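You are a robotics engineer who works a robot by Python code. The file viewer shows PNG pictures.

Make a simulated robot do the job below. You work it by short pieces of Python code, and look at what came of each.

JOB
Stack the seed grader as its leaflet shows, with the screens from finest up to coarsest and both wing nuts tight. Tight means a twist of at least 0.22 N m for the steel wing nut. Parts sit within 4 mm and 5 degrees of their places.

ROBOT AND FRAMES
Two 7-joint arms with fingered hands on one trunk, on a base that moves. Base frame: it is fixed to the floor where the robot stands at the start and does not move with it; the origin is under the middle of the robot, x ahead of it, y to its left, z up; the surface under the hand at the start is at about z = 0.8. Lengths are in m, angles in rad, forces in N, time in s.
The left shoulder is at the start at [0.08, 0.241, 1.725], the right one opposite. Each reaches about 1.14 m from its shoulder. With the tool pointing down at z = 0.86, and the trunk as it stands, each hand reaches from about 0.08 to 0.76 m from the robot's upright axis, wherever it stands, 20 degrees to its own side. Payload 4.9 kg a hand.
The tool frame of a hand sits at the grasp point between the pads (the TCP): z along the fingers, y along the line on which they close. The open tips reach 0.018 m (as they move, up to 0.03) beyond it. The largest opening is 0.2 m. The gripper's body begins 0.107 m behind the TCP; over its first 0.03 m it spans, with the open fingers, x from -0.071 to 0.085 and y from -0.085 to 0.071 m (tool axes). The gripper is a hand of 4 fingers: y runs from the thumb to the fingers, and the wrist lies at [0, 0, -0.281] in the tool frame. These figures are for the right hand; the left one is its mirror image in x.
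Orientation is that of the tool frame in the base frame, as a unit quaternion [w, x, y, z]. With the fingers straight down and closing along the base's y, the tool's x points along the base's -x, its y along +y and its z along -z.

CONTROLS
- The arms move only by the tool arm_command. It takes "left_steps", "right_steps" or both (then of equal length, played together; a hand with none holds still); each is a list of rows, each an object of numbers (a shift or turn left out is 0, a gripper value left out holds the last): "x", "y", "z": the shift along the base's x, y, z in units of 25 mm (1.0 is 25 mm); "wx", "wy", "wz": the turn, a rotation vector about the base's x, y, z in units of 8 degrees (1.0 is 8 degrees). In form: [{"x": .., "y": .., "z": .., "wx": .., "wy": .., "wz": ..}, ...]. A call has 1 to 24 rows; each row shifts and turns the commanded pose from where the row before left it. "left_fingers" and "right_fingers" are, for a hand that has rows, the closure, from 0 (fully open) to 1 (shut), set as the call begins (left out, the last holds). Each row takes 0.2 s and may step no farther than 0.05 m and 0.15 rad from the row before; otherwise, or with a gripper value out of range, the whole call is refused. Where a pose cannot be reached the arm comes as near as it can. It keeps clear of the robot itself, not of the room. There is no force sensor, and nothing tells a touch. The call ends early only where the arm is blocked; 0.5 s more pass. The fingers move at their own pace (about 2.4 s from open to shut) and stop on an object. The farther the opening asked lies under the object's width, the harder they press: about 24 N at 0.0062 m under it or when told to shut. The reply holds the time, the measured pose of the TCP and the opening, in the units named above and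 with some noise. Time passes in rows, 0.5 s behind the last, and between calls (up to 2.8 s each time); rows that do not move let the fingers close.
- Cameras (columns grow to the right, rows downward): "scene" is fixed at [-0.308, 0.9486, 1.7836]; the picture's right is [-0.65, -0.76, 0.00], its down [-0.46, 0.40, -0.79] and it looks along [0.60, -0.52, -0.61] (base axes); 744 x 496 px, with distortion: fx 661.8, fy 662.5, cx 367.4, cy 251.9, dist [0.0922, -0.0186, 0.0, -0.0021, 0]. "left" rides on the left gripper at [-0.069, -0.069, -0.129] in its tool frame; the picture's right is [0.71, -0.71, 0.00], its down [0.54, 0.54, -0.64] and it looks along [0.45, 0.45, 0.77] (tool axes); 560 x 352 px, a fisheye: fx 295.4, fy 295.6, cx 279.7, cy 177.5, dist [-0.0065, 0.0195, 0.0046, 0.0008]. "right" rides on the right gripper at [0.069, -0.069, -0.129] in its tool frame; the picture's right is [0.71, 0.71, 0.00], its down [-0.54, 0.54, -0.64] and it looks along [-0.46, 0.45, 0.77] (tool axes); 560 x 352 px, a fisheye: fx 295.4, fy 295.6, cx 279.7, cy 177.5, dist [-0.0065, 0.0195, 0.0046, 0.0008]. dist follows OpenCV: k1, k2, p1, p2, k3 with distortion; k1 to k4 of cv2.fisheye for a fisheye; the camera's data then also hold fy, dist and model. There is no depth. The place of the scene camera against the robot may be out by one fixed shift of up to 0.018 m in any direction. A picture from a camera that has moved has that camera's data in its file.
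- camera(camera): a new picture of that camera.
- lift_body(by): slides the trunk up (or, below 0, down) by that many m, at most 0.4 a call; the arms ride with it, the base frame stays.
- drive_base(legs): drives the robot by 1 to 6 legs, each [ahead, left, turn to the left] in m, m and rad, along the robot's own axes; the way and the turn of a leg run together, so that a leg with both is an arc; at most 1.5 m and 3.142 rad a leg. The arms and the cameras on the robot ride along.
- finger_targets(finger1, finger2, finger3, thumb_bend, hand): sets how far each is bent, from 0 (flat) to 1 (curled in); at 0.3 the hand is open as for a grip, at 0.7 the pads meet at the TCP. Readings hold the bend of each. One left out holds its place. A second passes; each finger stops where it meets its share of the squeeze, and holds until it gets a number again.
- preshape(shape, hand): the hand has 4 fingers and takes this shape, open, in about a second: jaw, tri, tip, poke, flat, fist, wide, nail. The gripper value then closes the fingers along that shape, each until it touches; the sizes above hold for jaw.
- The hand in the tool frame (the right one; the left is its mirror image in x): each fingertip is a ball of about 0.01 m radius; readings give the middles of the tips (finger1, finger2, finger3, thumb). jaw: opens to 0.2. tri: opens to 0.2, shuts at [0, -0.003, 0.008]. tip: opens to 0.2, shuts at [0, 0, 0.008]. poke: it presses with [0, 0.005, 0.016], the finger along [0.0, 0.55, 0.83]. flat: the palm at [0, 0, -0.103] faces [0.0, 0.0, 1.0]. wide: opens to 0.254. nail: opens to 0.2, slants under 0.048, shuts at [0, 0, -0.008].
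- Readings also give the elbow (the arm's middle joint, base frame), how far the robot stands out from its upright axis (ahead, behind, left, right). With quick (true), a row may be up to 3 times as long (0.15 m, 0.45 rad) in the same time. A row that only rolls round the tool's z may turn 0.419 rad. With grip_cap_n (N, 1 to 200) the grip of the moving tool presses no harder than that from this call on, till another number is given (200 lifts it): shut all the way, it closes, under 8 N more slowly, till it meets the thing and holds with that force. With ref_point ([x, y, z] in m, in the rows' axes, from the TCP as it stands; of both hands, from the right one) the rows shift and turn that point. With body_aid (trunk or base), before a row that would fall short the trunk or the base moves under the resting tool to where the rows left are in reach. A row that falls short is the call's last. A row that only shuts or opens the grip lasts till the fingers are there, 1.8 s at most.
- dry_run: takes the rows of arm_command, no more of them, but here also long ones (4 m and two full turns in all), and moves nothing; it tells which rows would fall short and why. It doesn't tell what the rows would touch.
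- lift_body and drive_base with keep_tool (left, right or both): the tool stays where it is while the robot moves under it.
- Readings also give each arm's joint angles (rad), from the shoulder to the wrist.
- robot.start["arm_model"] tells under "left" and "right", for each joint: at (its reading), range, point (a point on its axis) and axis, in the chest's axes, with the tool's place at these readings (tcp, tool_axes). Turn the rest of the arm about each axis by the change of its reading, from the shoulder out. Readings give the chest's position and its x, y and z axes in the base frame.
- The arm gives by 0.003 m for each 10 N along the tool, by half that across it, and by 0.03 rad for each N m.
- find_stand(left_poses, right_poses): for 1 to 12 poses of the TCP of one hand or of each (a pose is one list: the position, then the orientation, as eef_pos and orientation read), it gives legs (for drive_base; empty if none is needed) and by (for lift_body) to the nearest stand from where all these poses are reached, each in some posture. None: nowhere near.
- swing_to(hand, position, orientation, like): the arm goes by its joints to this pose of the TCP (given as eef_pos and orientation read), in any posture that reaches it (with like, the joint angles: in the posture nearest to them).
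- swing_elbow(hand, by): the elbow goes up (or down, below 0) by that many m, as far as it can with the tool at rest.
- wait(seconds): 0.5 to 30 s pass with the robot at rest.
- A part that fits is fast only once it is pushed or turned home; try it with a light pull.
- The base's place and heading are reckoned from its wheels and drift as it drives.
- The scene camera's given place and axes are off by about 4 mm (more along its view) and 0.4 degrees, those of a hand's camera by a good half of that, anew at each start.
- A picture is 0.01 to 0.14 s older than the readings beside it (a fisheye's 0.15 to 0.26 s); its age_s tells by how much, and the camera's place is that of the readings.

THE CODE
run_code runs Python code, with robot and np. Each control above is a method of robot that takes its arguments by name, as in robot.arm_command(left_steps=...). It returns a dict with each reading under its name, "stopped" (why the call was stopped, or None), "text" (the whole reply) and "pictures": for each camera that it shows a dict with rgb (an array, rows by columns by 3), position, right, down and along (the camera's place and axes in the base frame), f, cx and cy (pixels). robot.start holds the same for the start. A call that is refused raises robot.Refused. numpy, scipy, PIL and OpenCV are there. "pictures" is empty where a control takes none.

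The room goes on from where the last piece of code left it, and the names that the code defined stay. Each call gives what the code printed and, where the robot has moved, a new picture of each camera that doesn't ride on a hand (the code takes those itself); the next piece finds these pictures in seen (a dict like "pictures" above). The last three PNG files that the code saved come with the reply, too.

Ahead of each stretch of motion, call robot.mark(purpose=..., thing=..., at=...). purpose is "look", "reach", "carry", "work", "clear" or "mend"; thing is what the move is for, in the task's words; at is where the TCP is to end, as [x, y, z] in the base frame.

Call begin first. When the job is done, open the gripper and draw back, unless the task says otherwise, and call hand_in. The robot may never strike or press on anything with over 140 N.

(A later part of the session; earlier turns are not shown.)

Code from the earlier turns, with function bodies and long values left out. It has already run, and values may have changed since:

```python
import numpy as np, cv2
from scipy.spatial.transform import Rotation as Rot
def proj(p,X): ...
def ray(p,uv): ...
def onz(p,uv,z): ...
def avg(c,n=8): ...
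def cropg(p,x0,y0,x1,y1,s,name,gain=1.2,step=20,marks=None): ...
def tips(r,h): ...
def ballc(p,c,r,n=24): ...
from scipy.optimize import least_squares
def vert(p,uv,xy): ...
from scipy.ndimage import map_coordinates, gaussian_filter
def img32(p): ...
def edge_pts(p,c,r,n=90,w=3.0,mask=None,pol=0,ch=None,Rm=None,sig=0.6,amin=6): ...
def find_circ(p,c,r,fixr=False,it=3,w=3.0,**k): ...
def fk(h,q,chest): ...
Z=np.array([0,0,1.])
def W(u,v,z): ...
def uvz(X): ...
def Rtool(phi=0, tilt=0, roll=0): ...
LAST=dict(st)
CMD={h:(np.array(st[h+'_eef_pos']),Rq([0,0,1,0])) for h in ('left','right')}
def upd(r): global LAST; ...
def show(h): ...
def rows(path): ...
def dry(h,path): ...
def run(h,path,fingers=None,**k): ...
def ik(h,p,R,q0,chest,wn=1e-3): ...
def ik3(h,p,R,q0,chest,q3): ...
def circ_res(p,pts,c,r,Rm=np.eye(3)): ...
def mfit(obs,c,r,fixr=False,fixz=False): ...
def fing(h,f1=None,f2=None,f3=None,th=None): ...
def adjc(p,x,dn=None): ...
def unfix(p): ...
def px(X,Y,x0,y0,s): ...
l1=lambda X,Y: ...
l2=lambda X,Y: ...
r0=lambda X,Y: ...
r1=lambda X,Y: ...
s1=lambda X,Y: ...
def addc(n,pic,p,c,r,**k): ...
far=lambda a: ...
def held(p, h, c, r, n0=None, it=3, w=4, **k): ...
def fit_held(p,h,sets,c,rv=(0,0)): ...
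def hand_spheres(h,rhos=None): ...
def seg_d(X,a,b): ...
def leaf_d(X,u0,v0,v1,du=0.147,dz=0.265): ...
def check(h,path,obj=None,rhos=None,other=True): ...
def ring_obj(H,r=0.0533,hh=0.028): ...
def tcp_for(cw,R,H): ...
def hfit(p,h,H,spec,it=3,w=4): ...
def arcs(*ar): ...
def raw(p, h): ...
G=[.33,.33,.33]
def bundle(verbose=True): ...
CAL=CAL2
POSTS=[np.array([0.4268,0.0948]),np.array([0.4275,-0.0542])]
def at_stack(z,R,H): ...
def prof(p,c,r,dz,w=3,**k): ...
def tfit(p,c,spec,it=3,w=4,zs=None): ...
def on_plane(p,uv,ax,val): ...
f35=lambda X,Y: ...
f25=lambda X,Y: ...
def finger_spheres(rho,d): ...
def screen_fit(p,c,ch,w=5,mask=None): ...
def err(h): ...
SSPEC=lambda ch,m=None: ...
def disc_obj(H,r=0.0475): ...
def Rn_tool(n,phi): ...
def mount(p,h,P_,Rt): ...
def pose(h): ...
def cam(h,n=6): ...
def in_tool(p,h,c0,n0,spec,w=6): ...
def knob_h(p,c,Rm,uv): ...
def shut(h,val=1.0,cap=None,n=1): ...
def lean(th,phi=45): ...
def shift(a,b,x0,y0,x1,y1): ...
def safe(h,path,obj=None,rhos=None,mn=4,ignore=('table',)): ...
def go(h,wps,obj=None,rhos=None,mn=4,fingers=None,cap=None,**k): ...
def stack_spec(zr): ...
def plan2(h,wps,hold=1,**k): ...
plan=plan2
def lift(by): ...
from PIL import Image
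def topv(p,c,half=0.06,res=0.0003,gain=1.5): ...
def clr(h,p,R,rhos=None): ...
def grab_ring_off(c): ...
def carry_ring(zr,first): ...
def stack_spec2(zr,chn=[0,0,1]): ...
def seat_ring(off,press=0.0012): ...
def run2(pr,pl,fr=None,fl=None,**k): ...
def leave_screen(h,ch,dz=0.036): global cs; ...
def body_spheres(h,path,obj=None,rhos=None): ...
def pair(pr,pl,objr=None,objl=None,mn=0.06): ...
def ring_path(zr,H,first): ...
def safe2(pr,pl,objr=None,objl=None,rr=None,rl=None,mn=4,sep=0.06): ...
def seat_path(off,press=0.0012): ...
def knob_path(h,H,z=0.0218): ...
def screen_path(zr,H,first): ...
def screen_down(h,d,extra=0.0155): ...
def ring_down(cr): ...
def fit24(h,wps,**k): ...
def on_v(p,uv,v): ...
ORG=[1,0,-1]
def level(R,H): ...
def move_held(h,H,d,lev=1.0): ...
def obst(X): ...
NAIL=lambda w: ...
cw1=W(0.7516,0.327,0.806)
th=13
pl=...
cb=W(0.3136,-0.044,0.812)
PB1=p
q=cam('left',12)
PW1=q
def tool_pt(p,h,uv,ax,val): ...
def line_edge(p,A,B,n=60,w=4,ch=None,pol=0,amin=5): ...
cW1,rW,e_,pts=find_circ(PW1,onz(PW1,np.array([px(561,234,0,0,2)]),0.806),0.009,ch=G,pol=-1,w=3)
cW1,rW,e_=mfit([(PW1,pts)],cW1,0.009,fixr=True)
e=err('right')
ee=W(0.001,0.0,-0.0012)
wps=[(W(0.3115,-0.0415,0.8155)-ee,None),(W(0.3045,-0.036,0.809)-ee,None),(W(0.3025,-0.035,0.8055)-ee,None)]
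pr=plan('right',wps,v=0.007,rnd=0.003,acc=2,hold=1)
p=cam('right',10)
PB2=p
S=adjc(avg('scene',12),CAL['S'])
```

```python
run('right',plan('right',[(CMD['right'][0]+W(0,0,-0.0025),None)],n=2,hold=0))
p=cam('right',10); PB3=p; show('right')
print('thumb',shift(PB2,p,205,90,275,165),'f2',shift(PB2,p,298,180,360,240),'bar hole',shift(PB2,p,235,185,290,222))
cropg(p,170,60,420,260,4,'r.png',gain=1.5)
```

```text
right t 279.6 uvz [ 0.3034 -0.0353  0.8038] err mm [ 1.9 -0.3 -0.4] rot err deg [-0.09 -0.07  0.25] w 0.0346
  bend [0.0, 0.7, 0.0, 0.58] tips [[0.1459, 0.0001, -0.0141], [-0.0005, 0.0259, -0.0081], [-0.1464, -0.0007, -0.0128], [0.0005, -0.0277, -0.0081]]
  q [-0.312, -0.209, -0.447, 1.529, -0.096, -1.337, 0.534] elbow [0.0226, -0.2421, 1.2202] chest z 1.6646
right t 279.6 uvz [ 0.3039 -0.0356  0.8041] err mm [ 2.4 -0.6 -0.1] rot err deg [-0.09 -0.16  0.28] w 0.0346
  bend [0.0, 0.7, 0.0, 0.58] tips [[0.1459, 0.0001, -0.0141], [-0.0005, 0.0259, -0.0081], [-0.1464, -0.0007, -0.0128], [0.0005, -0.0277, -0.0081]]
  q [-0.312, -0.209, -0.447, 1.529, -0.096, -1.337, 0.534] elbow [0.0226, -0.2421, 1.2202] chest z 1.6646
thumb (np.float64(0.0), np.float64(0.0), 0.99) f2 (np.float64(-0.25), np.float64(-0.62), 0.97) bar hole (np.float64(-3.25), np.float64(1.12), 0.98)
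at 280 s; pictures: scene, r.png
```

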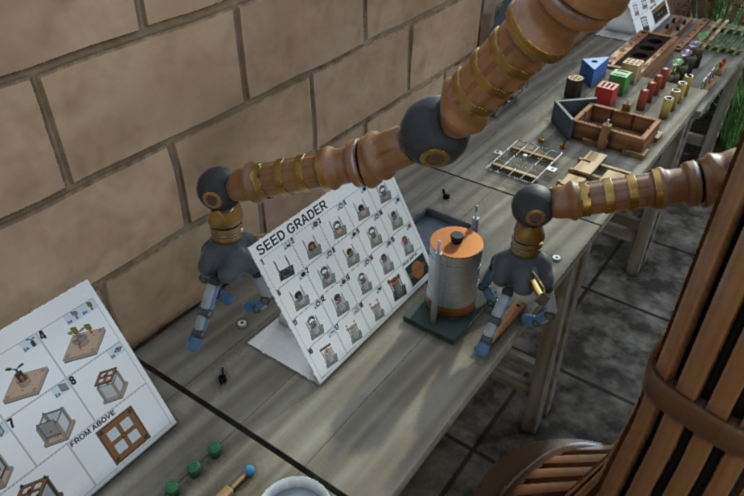

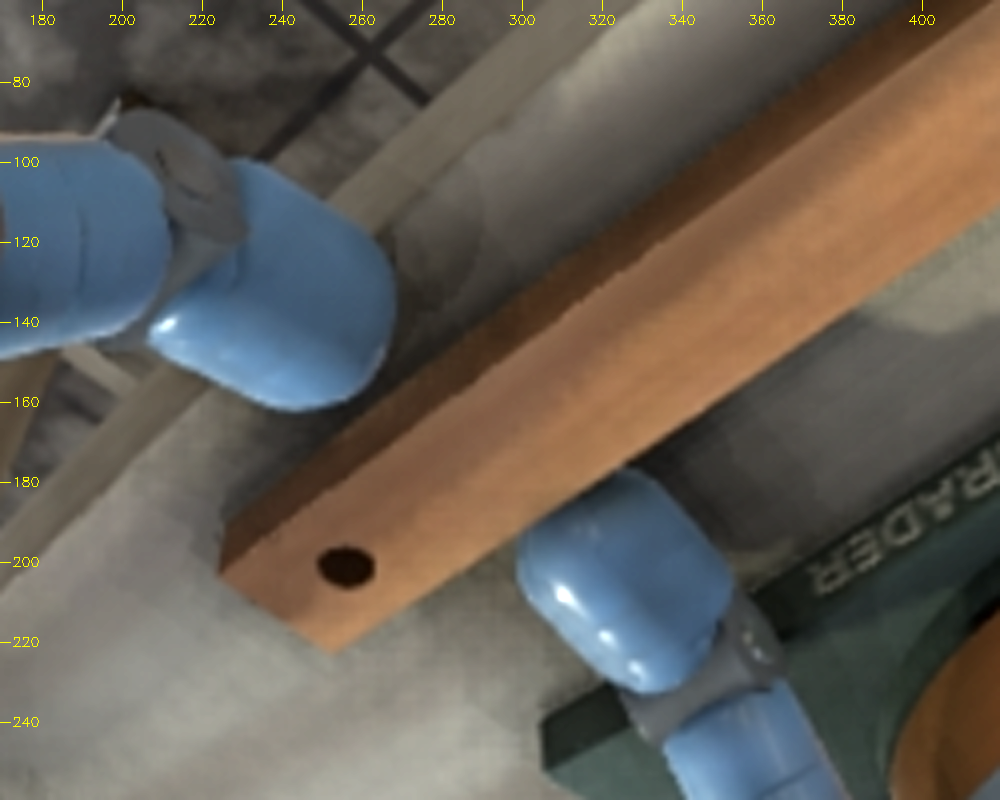

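```python
shut('right',1.0,cap=5,n=3)
p=cam('right',10); PB4=p; show('right')
cropg(p,170,0,530,260,3,'r.png',gain=1.4)
S=adjc(avg('scene',12),CAL['S']); cropg(S,450,250,580,380,8,'s.png',gain=1.4)
```

```text
right t 281.3 uvz [ 0.3045 -0.0352  0.8032] err mm [ 3.  -0.2 -1. ] rot err deg [0.09 0.07 0.25] w 0.0197
  bend [0.0, 0.72, 0.14, 0.61] tips [[0.1394, 0.0, -0.0078], [-0.0002, 0.0195, -0.0079], [-0.1342, 0.0, -0.0045], [0.0, -0.0191, -0.0075]]
  q [-0.311, -0.206, -0.445, 1.529, -0.093, -1.34, 0.531] elbow [0.0211, -0.2425, 1.2184] chest z 1.6647
right t 281.3 uvz [ 0.3048 -0.035   0.8041] err mm [ 3.3 -0.  -0.1] rot err deg [0.06 0.03 0.24] w 0.0197
  bend [0.0, 0.72, 0.14, 0.61] tips [[0.1394, 0.0, -0.0078], [-0.0002, 0.0195, -0.0079], [-0.1342, 0.0, -0.0045], [0.0, -0.0191, -0.0075]]
  q [-0.311, -0.206, -0.445, 1.529, -0.093, -1.34, 0.531] elbow [0.0211, -0.2425, 1.2184] chest z 1.6647
at 281 s; pictures: scene, r.png, s.png
```

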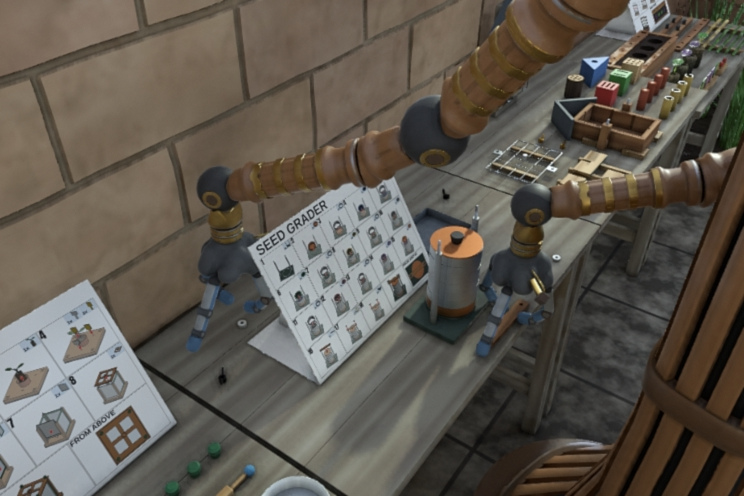

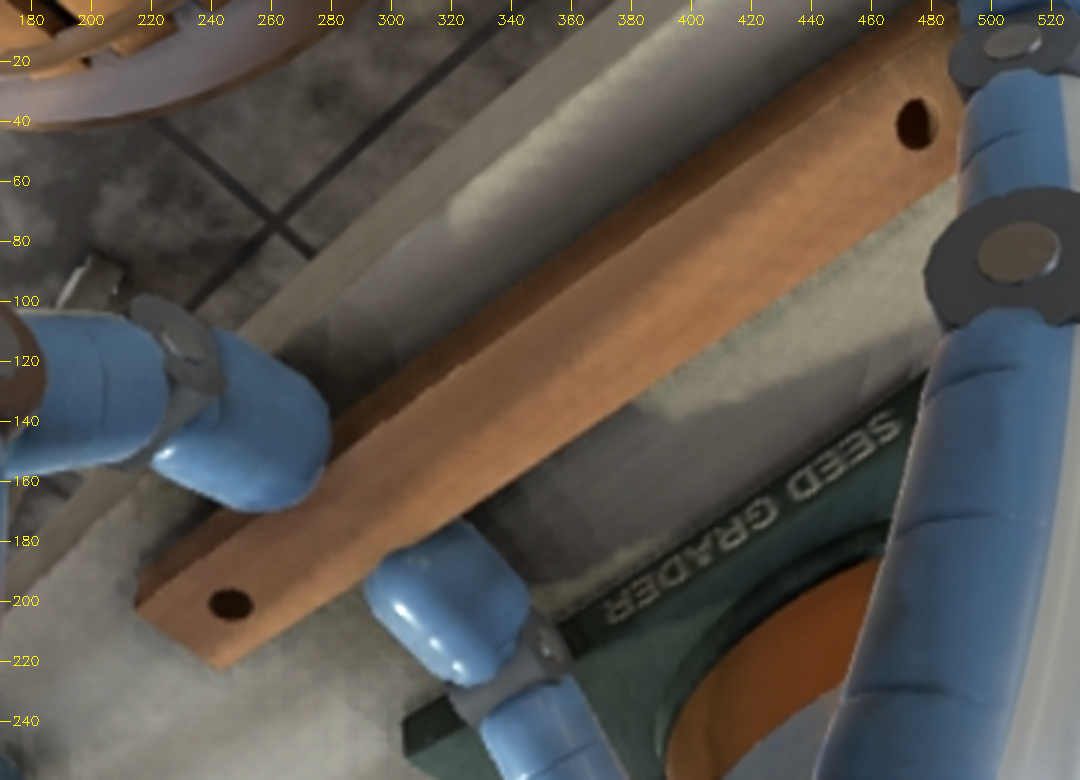

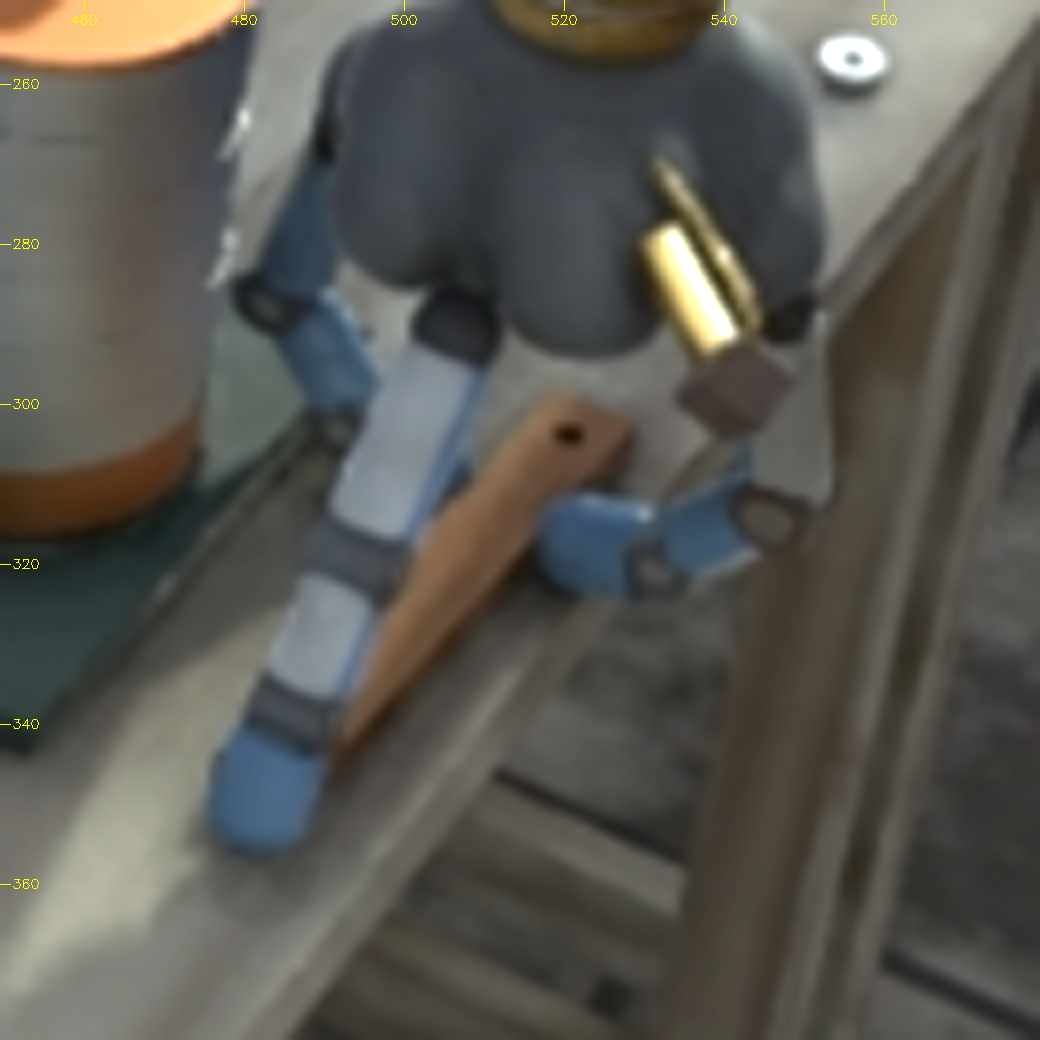

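```python
def hole_c(p,X,r=0.0036,Rm=None,w=3):
    X=np.array(X,float)
    for i in range(3):
        pts=edge_pts(p,X,r,n=36,w=w if i==0 else 1.5,ch=[1,0,0],pol=1,Rm=Rm,amin=8)
        Rm_=np.eye(3) if Rm is None else Rm
        so=least_squares(lambda x:circ_res(p,pts,X+Rm_[:,:2]@x[:2],x[2],Rm_),[0,0,r],loss='cauchy',f_scale=.4,x_scale=.001); X=X+Rm_[:,:2]@so.x[:2]; r_=so.x[2]
    return X,r_,pts
h1,r1_,p1=hole_c(PB2,onz(PB2,np.array([px(520,401,0,0,2)]),0.812)); h2,r2_,p2=hole_c(PB2,onz(PB2,np.array([px(964,79,0,0,2)]),0.812))
print(uvz(h1),r1_,uvz(h2),r2_,np.linalg.norm(h1-h2))
print('end corners',[uvz(onz(PB2,np.array([px(*XY,0,0,2)]),0.812)).round(4) for XY in ((457,403),(512,444))])
cropg(PB2,240,185,280,215,20,'r.png',gain=1.4,marks=[p1],step=10); cropg(PB2,462,22,502,56,20,'l.png',gain=1.4,marks=[p2],step=10)
print(POSTS)
```

```text
[ 0.30731759 -0.06030092  0.812     ] 0.004085934949766065 [0.3095806  0.08511372 0.812     ] 0.004132364783984523 0.1454322411344628
end corners [array([ 0.2951, -0.074 ,  0.812 ]), array([ 0.3184, -0.0758,  0.812 ])]
[array([0.4268, 0.0948]), array([ 0.4275, -0.0542])]
at 281 s; pictures: r.png, l.png
```

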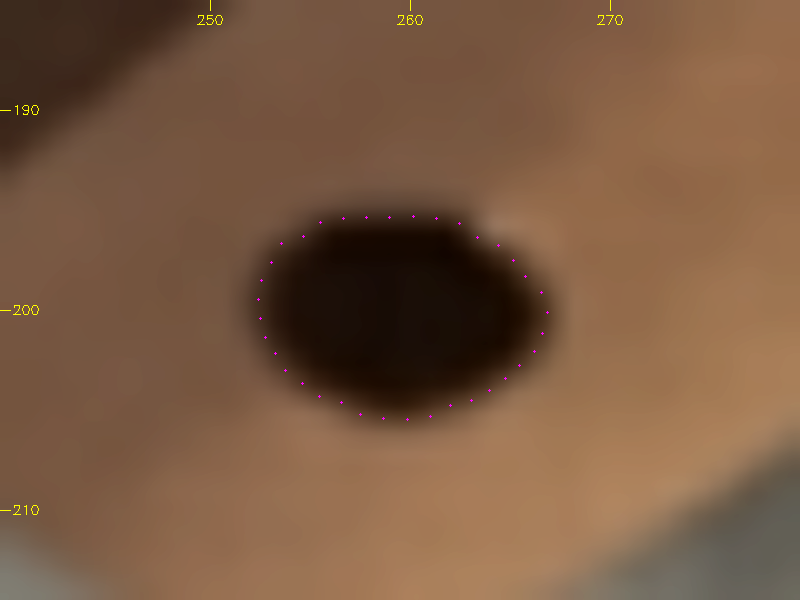

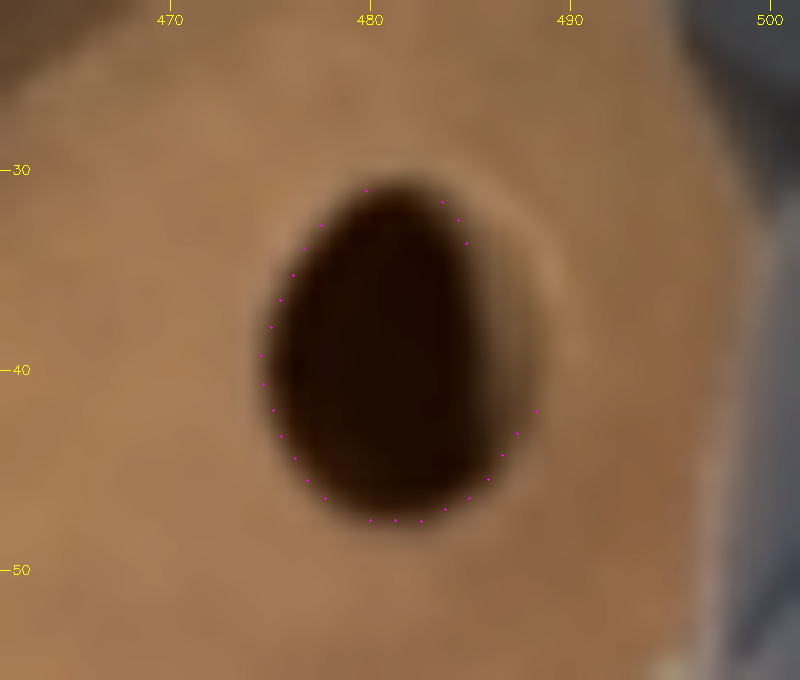

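```python
SP=0.148; BW=0.012
def bar_fit(p,c,Rb,w=4,quiet=False,xr=((0.045,0.13),(0.04,0.13))):
    # c: near hole centre on the top face; Rb columns: along (to the far hole), across (-u), up
    c=np.array(c,float); Rb=np.array(Rb)
    for it in range(3):
        ww=w if it==0 else 2
        hs=[edge_pts(p,c+s*Rb[:,0],0.0042,n=30,w=min(ww,3),ch=[1,0,0],pol=1,Rm=Rb,amin=8) for s in (0,SP)]
        L=lambda x0,x1,y,z,**k:(line_edge(p,c+Rb@[x0,y,z],c+Rb@[x1,y,z],n=25,w=ww,**k),y,z)
        ls=[L(*xr[0],-BW,0,ch=ORG),L(*xr[1],BW,0,ch=[1,0,0]),L(-0.013,0.005,-BW,0,ch=ORG),L(-0.013,0.003,BW,0,ch=[1,0,0]),L(0.05,0.13,BW,-0.012,ch=ORG,amin=3)]
        def f(x):
            cc=c+x[:3]; R=Rb@Rot.from_rotvec(x[3:]).as_matrix(); o=[]
            for s,pts in zip((0,SP),hs):
                if len(pts): o.append(circ_res(p,pts,cc+s*R[:,0],0.0042,R))
            for pts,y,z in ls:
                if len(pts):
                    n=np.cross(R[:,0],cc+R@[0,y,z]-p['position']); n/=np.linalg.norm(n); o.append((0.3 if z else 1)*295*ray(p,pts)@n)
            return np.concatenate(o+[[3*x[3]]])
        so=least_squares(f,np.zeros(6),loss='cauchy',f_scale=0.4,x_scale=[.001]*3+[.01]*3); c=c+so.x[:3]; Rb=Rb@Rot.from_rotvec(so.x[3:]).as_matrix()
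    P_,Rt=pose('right'); a=uvz(Rb[:,0])
    if not quiet: print('near',uvz(c).round(4),'far',uvz(c+SP*Rb[:,0]).round(4),'yaw %.2f pitch %.2f roll %.2f'%(np.degrees(-a[0]),np.degrees(a[2]),np.degrees(Rb[2,1])),'tool near',((c-P_)@Rt).round(4),'far',((c+SP*Rb[:,0]-P_)@Rt).round(4),'res',np.median(np.abs(so.fun)).round(2),[len(x) for x in hs])
    return c,Rb,[x for x in hs if len(x)]+[l[0] for l in ls if len(l[0])],((c-P_)@Rt,Rt.T@Rb)
def bar_from(p,uv1,uv2,z):
    a=onz(p,np.array([uv1]),z); b=onz(p,np.array([uv2]),z); x=(b-a)/np.linalg.norm(b-a); return a,np.c_[x,np.cross(Z,x),Z]
cb,Rb,mk,HB=bar_fit(PB4,*bar_from(PB4,px(230,605,170,0,3),px(918,124,170,0,3),0.811))
robot.mark(purpose='carry',thing='wooden bar',at=[float(x) for x in W(0.428,-0.03,1.0)])
run('right',plan('right',[(CMD['right'][0]+W(-0.002,0,0.016),None)],v=0.006,acc=2,hold=1))
p=cam('right',10); PB5=p
cropg(p,170,0,530,260,3,'r.png',gain=1.4)
S=adjc(avg('scene',12),CAL['S']); cropg(S,450,250,580,380,8,'s.png',gain=1.4)
```

```text
near [ 0.3041 -0.065   0.8121] far [0.3116 0.0828 0.81  ] yaw -2.89 pitch -0.81 roll 0.46 tool near [-0.0299 -0.0008 -0.008 ] far [ 0.1178  0.0073 -0.0057] res 0.11 [30, 24]
right t 282.8 uvz [ 0.3015 -0.0351  0.8181] err mm [ 2.  -0.1 -2.1] rot err deg [-0.07  0.09  0.25] w 0.0191
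  bend [0.15, 0.72, 0.19, 0.61] tips [[0.1306, 0.0004, -0.0021], [-0.0002, 0.0195, -0.0079], [-0.1274, 0.0003, 0.0006], [0.0, -0.0191, -0.0075]]
  q [-0.312, -0.223, -0.445, 1.58, -0.099, -1.377, 0.529] elbow [0.0151, -0.2419, 1.2205] chest z 1.6646
at 283 s; pictures: scene, r.png, s.png
```

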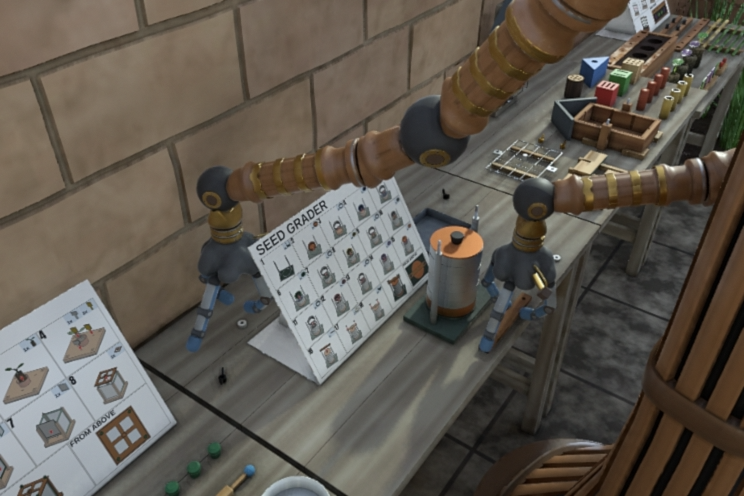

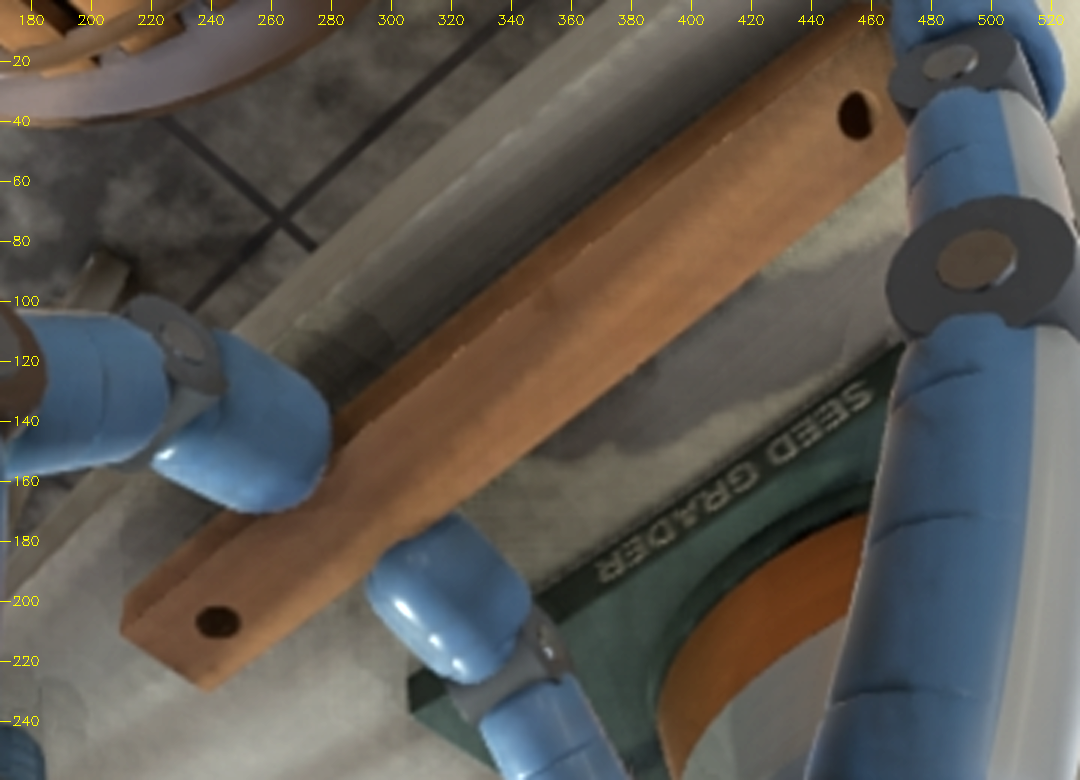

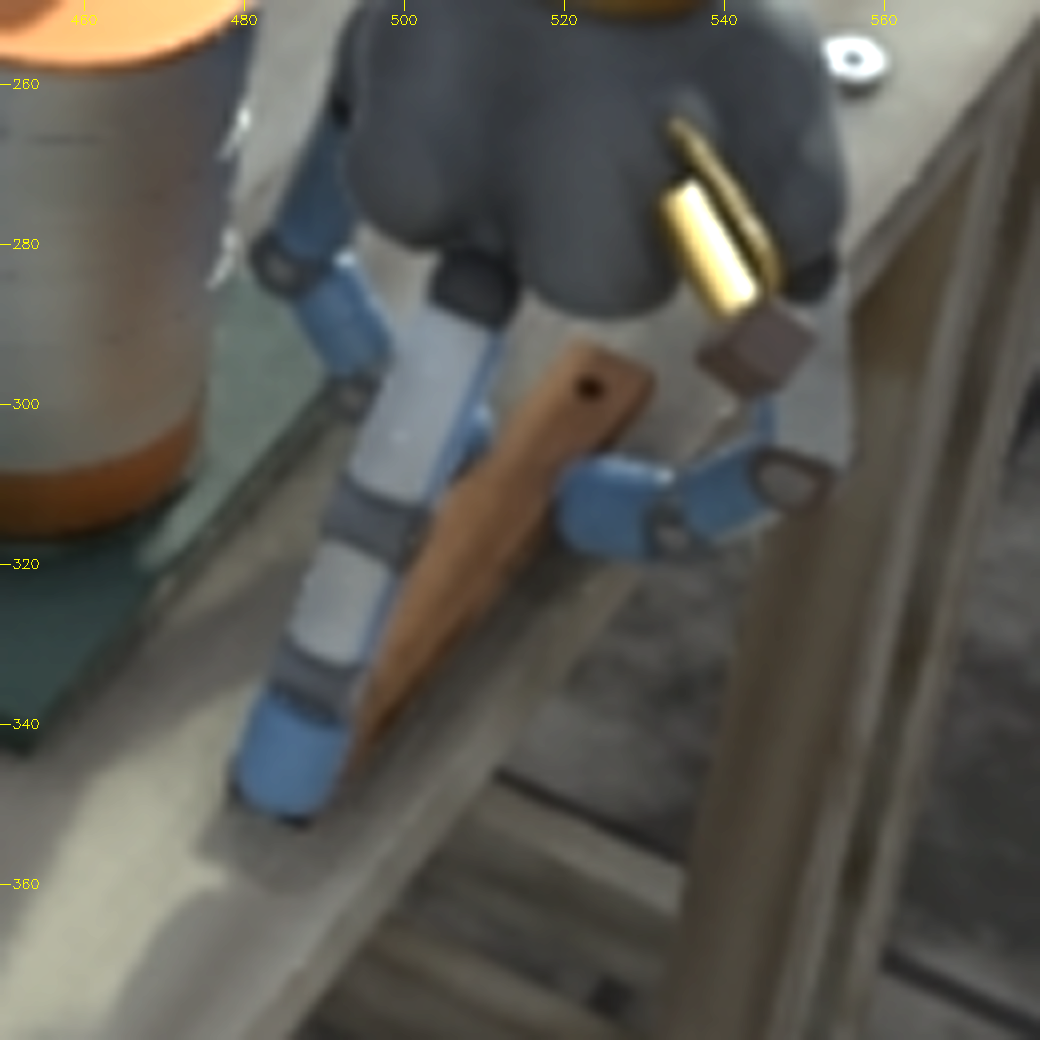

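```python
cb,Rb,mk,HB=bar_fit(PB5,*bar_from(PB5,px(219,622,170,0,3),px(858,115,170,0,3),0.818),w=6)
P0=CMD['right'][0]
tgt=P0+W(0.001,-0.05,-0.0145)
robot.mark(purpose='carry',thing='wooden bar',at=[float(x) for x in tgt])
run('right',plan('right',[(P0+W(0.0005,-0.035,-0.006),None),(tgt,None)],v=0.014,rnd=0.015,acc=2,hold=0))
shut('right',1-0.036/0.2,n=1)
p=cam('right',10); PB6=p
cropg(p,170,0,530,260,3,'r.png',gain=1.4)
S=adjc(avg('scene',12),CAL['S']); cropg(S,450,230,600,380,7,'s.png',gain=1.4)
```

```text
near [ 0.3013 -0.0687  0.8288] far [0.3075 0.0783 0.8125] yaw -2.39 pitch -6.28 roll 1.09 tool near [-0.034  -0.0003 -0.0096] far [0.113  0.0066 0.0063] res 0.12 [30, 23]
right t 284.3 uvz [ 0.3041 -0.0837  0.8122] err mm [3.6 1.3 6.5] rot err deg [ 1.13 -0.13  0.25] w 0.0185
  bend [0.13, 0.72, 0.22, 0.61] tips [[0.1338, -0.0009, -0.0038], [0.0005, 0.0192, -0.0084], [-0.1214, -0.0008, 0.0032], [0.0, -0.0191, -0.0075]]
  q [-0.279, -0.272, -0.339, 1.607, -0.075, -1.339, 0.382] elbow [-0.0045, -0.2521, 1.2243] chest z 1.6651
right t 285.8 uvz [ 0.3026 -0.0859  0.8051] err mm [ 2.1 -0.9 -0.6] rot err deg [-0.23  0.11  0.41] w 0.0361
  bend [0.0, 0.69, 0.0, 0.58] tips [[0.1453, -0.0003, -0.013], [-0.0005, 0.0268, -0.0084], [-0.1458, -0.0005, -0.0122], [0.0009, -0.0286, -0.0084]]
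  q [-0.283, -0.265, -0.346, 1.585, -0.094, -1.333, 0.401] elbow [0.0004, -0.2503, 1.2248] chest z 1.6658
at 286 s; pictures: scene, r.png, s.png
```

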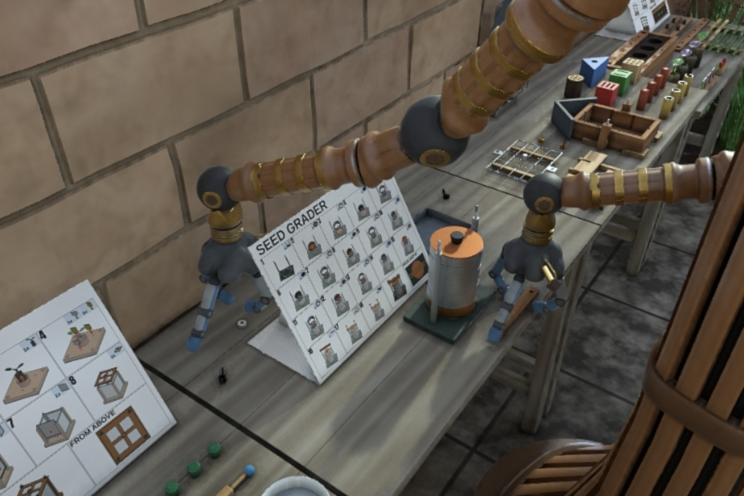

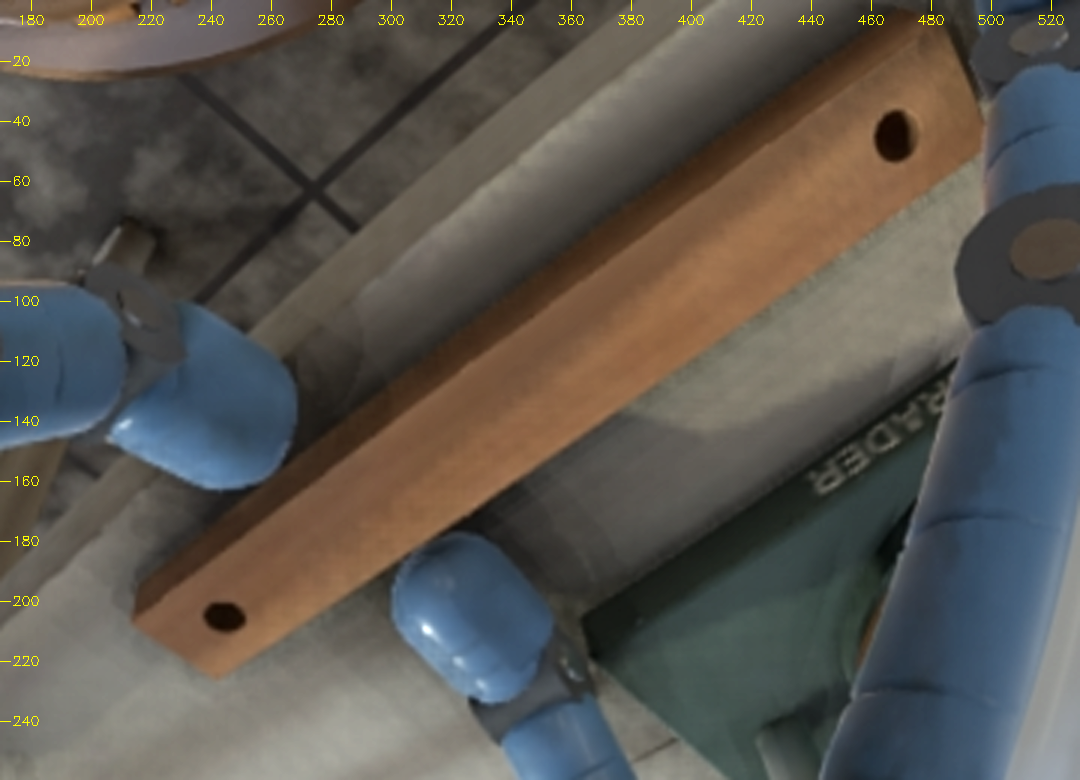

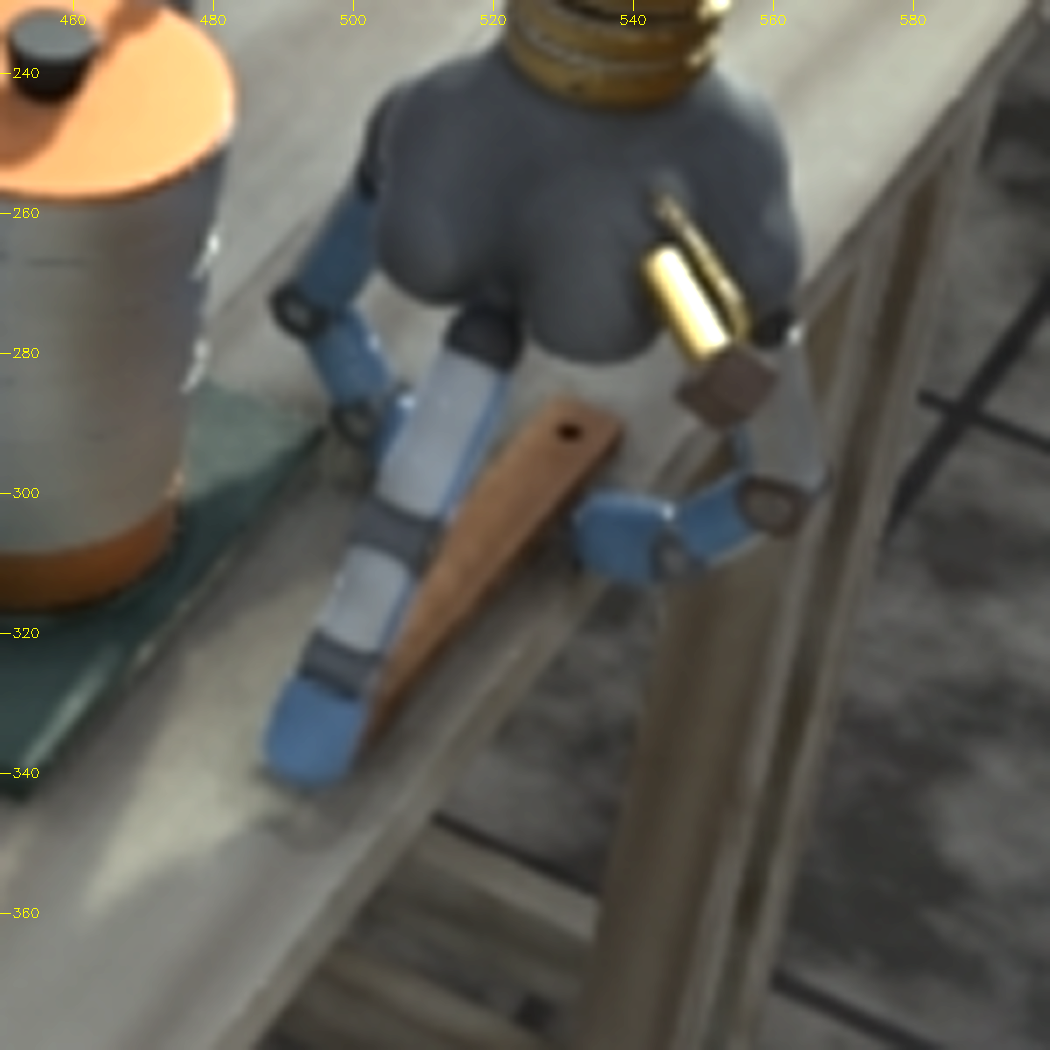

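```python
cb,Rb,mk,HB=bar_fit(PB6,*bar_from(PB6,px(225,617,170,0,3),px(896,136,170,0,3),0.811),w=4)
mid=cb+SP/2*Rb[:,0]; print('mid',uvz(mid))
e=err('right'); print(uvz(e))
yaw=np.degrees(-uvz(Rb[:,0])[0])
Rg=Rtool(yaw-0.3)
tg=np.r_[mid[:2],0.8040]+W(-0.0025,0,0)
print(clr('right',tg+[0,0,0.012],Rg,NAIL(0.03)))
robot.mark(purpose='reach',thing='wooden bar',at=[float(x) for x in tg])
cm=tg-W(0.002,-0.0015,-0.0004)
P0=CMD['right'][0]
pr=plan('right',[((P0+cm)/2+[0,0,0.002],None),(cm,Rg)],v=0.012,rnd=0.02,acc=2,hold=1)
run('right',pr)
p=cam('right',10); PB7=p
cb,Rb,mk,HB=bar_fit(p,cb,Rb,w=5,xr=((0.10,0.135),(0.10,0.135)))
cropg(p,130,20,490,300,3,'r.png',gain=1.4,marks=mk)
```

```text
near [ 0.3051 -0.1204  0.8106] far [0.3084 0.0276 0.8108] yaw -1.30 pitch 0.05 roll 0.80 tool near [-0.0349  0.0017 -0.0062] far [ 0.1131  0.006  -0.0069] res 0.1 [30, 25]
mid [ 0.30673101 -0.04639905  0.81070004]
[ 0.00265526 -0.00053399 -0.00137979]
{'table': (-3.2, [0.146, 0.0, 0.008]), 'stack': (18.2, [0.033, 0.049, -0.113]), 'plate': (9.2, [0.0, 0.043, -0.007])}
right t 287.3 uvz [ 0.3035 -0.0454  0.8034] err mm [ 1.3 -0.5 -1. ] rot err deg [-0.23  0.11 -0.03] w 0.0339
  bend [0.0, 0.7, 0.0, 0.58] tips [[0.1462, 0.0002, -0.0133], [-0.0002, 0.0265, -0.0076], [-0.1458, -0.0005, -0.0122], [0.0007, -0.0267, -0.0083]]
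  q [-0.298, -0.22, -0.433, 1.538, -0.098, -1.339, 0.539] elbow [0.0147, -0.2436, 1.218] chest z 1.6658
near [ 0.3039 -0.12    0.8107] far [0.3083 0.028  0.811 ] yaw -1.67 pitch 0.15 roll 0.83 tool near [-0.0748  0.003  -0.0069] far [ 0.0732  0.0031 -0.0078] res 0.11 [30, 30]
at 287 s; pictures: scene, r.png
```

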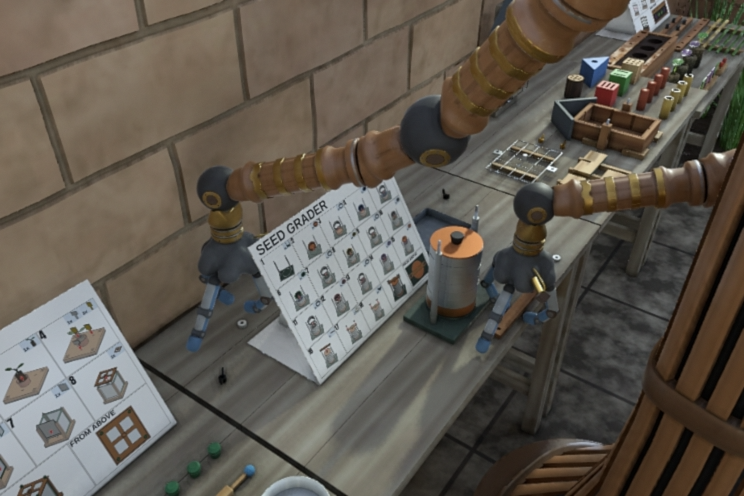

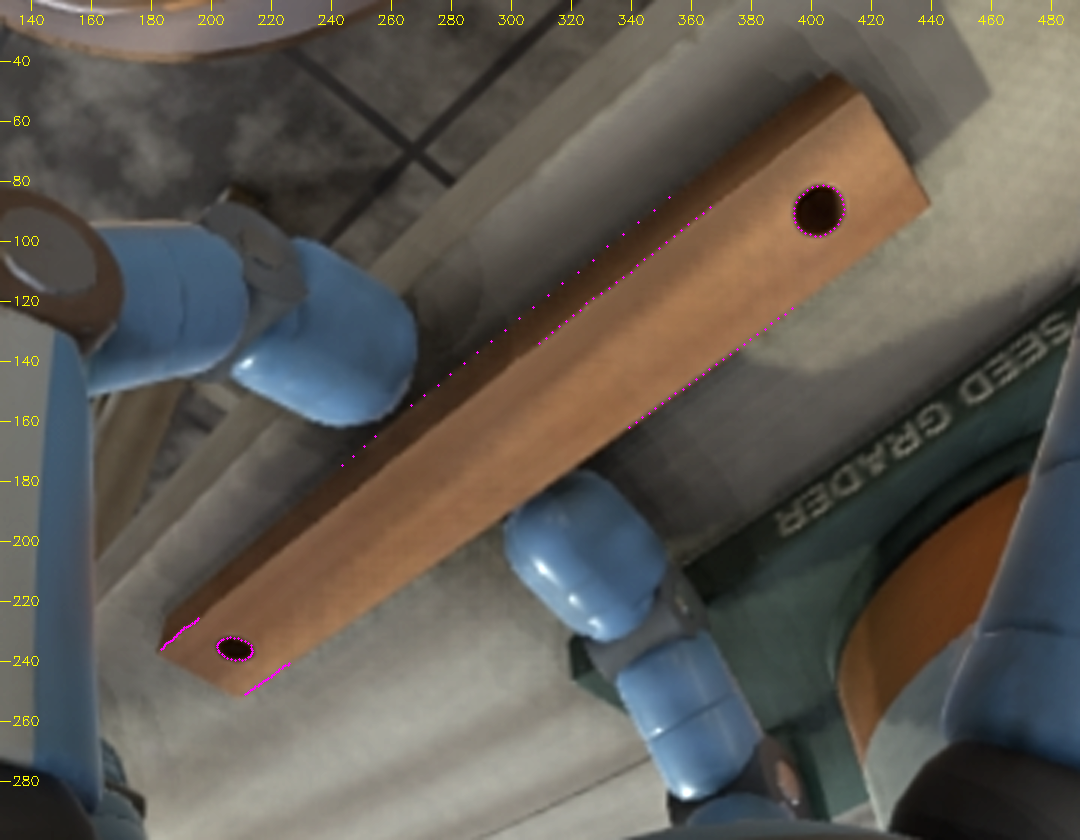

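```python
robot.mark(purpose='carry',thing='wooden bar',at=[float(x) for x in W(0.428,0.02,1.0)])
P0=CMD['right'][0]
pr=[CMD['right']]*3+[(P0+W(0,0,dz),CMD['right'][1]) for dz in (0.003,0.009,0.017,0.023,0.025)]
run('right',pr,fingers=1.0,grip_cap_n=5)
p=cam('right',10); PB8=p; P_,Rt=pose('right')
XR=((0.10,0.135),(0.10,0.135))
cropg(p,130,20,490,300,3,'r.png',gain=1.4)
cb,Rb,mk,HB=bar_fit(p,P_+Rt@(HB[0]-[0,0.003,0.001]),Rt@HB[1],w=7,xr=XR)
cropg(p,130,20,490,300,3,'r.png',gain=1.4,marks=mk)
```

```text
right t 289.6 uvz [ 0.3049 -0.0445  0.8286] err mm [ 2.7  0.4 -0.8] rot err deg [-0.23  0.11 -0.03] w 0.02
  bend [0.22, 0.72, 0.22, 0.61] tips [[0.122, 0.0001, 0.0034], [0.0006, 0.019, -0.0078], [-0.1208, 0.0001, 0.0034], [0.0001, -0.02, -0.0081]]
  q [-0.298, -0.236, -0.429, 1.616, -0.101, -1.401, 0.529] elbow [0.0075, -0.245, 1.2223] chest z 1.6658
near [ 0.3036 -0.1204  0.8382] far [0.3076 0.0276 0.8379] yaw -1.58 pitch -0.13 roll -0.64 tool near [-0.0761  0.001  -0.0077] far [ 0.0719  0.0011 -0.0079] res 0.11 [30, 30]
at 290 s; pictures: scene, r.png
```

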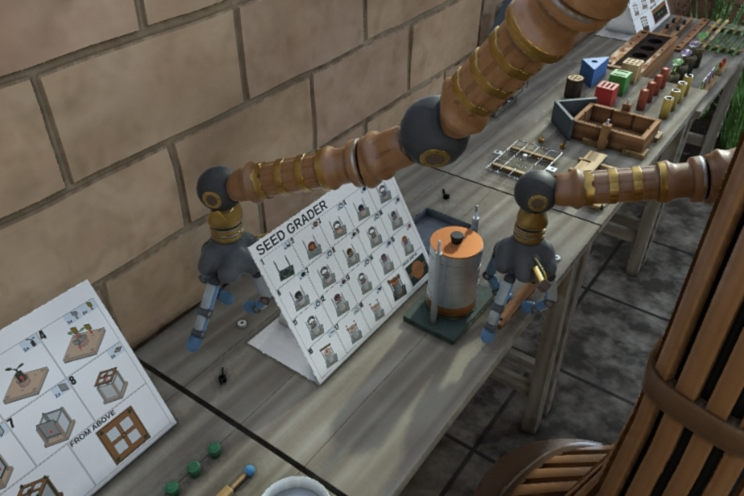

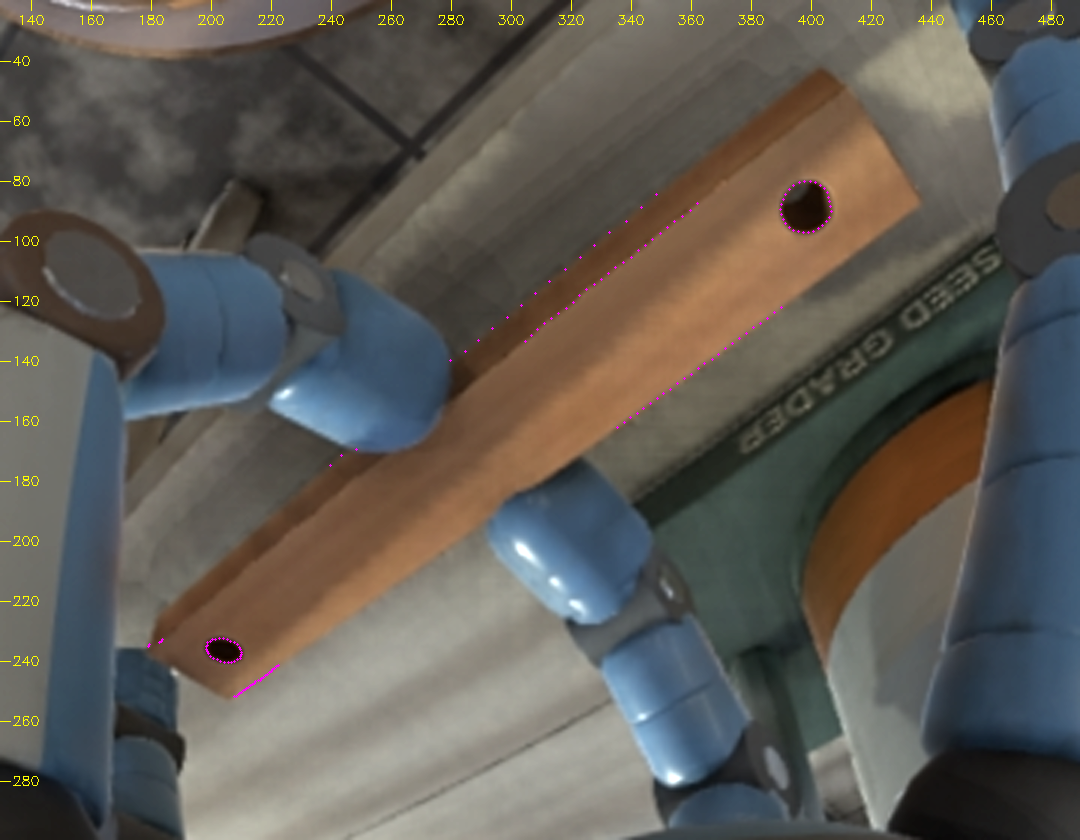

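```python
def bar_obj(H):
    c,R=H; return np.array([np.r_[c+R@[x,y,-0.006],0.0085] for x in np.linspace(-0.009,SP+0.009,24) for y in (-0.006,0.006)])
Rh=Rtool(0.25); midH=HB[0]+SP/2*HB[1][:,0]
hov=W(0.4272,0.0203,1.049)-Rh@midH
pr=fit24('right',[(W(0.296,-0.045,0.97),None),(W(0.315,-0.025,1.045),Rh),(W(0.375,0.018,1.047),None),(hov+W(-0.001,0.001,0.001),None)],v=0.028,rnd=0.04,acc=4,hold=2)
safe('right',pr,bar_obj(HB),rhos=[0.121,0.028,0.121,0.028],mn=0,ignore=('table','hand-post'))
run('right',pr)
p=cam('right',12); PB9=p; P_,Rt=pose('right')
cb,Rb,mk,HB=bar_fit(p,P_+Rt@HB[0],Rt@HB[1],w=5,xr=XR)
cropg(p,130,20,490,300,3,'r.png',gain=1.3,marks=mk+[(proj(p,[W(*pp,z_) for pp in POSTS for z_ in (0.995,1.026)]),(0,255,255))])
S=adjc(avg('scene',16),CAL['S']); SB9=S; cropg(S,410,170,520,280,9,'s.png',gain=1.2)
```

```text
clear: {'hand-postA': (37, 16), 'hand-postB': (31, 18), 'hand-table': (14, 1), 'hand-stack': (20, 1), 'hand-plate': (25, 1), 'arm-other': (38, 15), 'obj-postA': (9, 16), 'obj-postB': (9, 16), 'obj-table': (25, 1)} rows 18 q4 min 1.63 q6 -1.94..-1.41 q7 0.51..0.65
right t 294.3 uvz [0.4287 0.0222 1.0419] err mm [ 3.6 -1.2 -0.3] rot err deg [-0.23  0.11  0.16] w 0.0196
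  bend [0.23, 0.72, 0.22, 0.61] tips [[0.1208, 0.0001, 0.0038], [-0.0005, 0.0203, -0.008], [-0.1208, 0.0001, 0.0034], [-0.0004, -0.0191, -0.0074]]
  q [-0.333, 0.108, -0.543, 1.82, 0.058, -1.913, 0.653] elbow [0.1519, -0.1924, 1.2229] chest z 1.6659
near [ 0.4304 -0.0539  1.05  ] far [0.4301 0.0941 1.0494] yaw 0.15 pitch -0.25 roll 2.36 tool near [-0.0759  0.0014 -0.0077] far [ 0.0721  0.002  -0.0075] res 0.1 [30, 26]
at 294 s; pictures: scene, r.png, s.png
```

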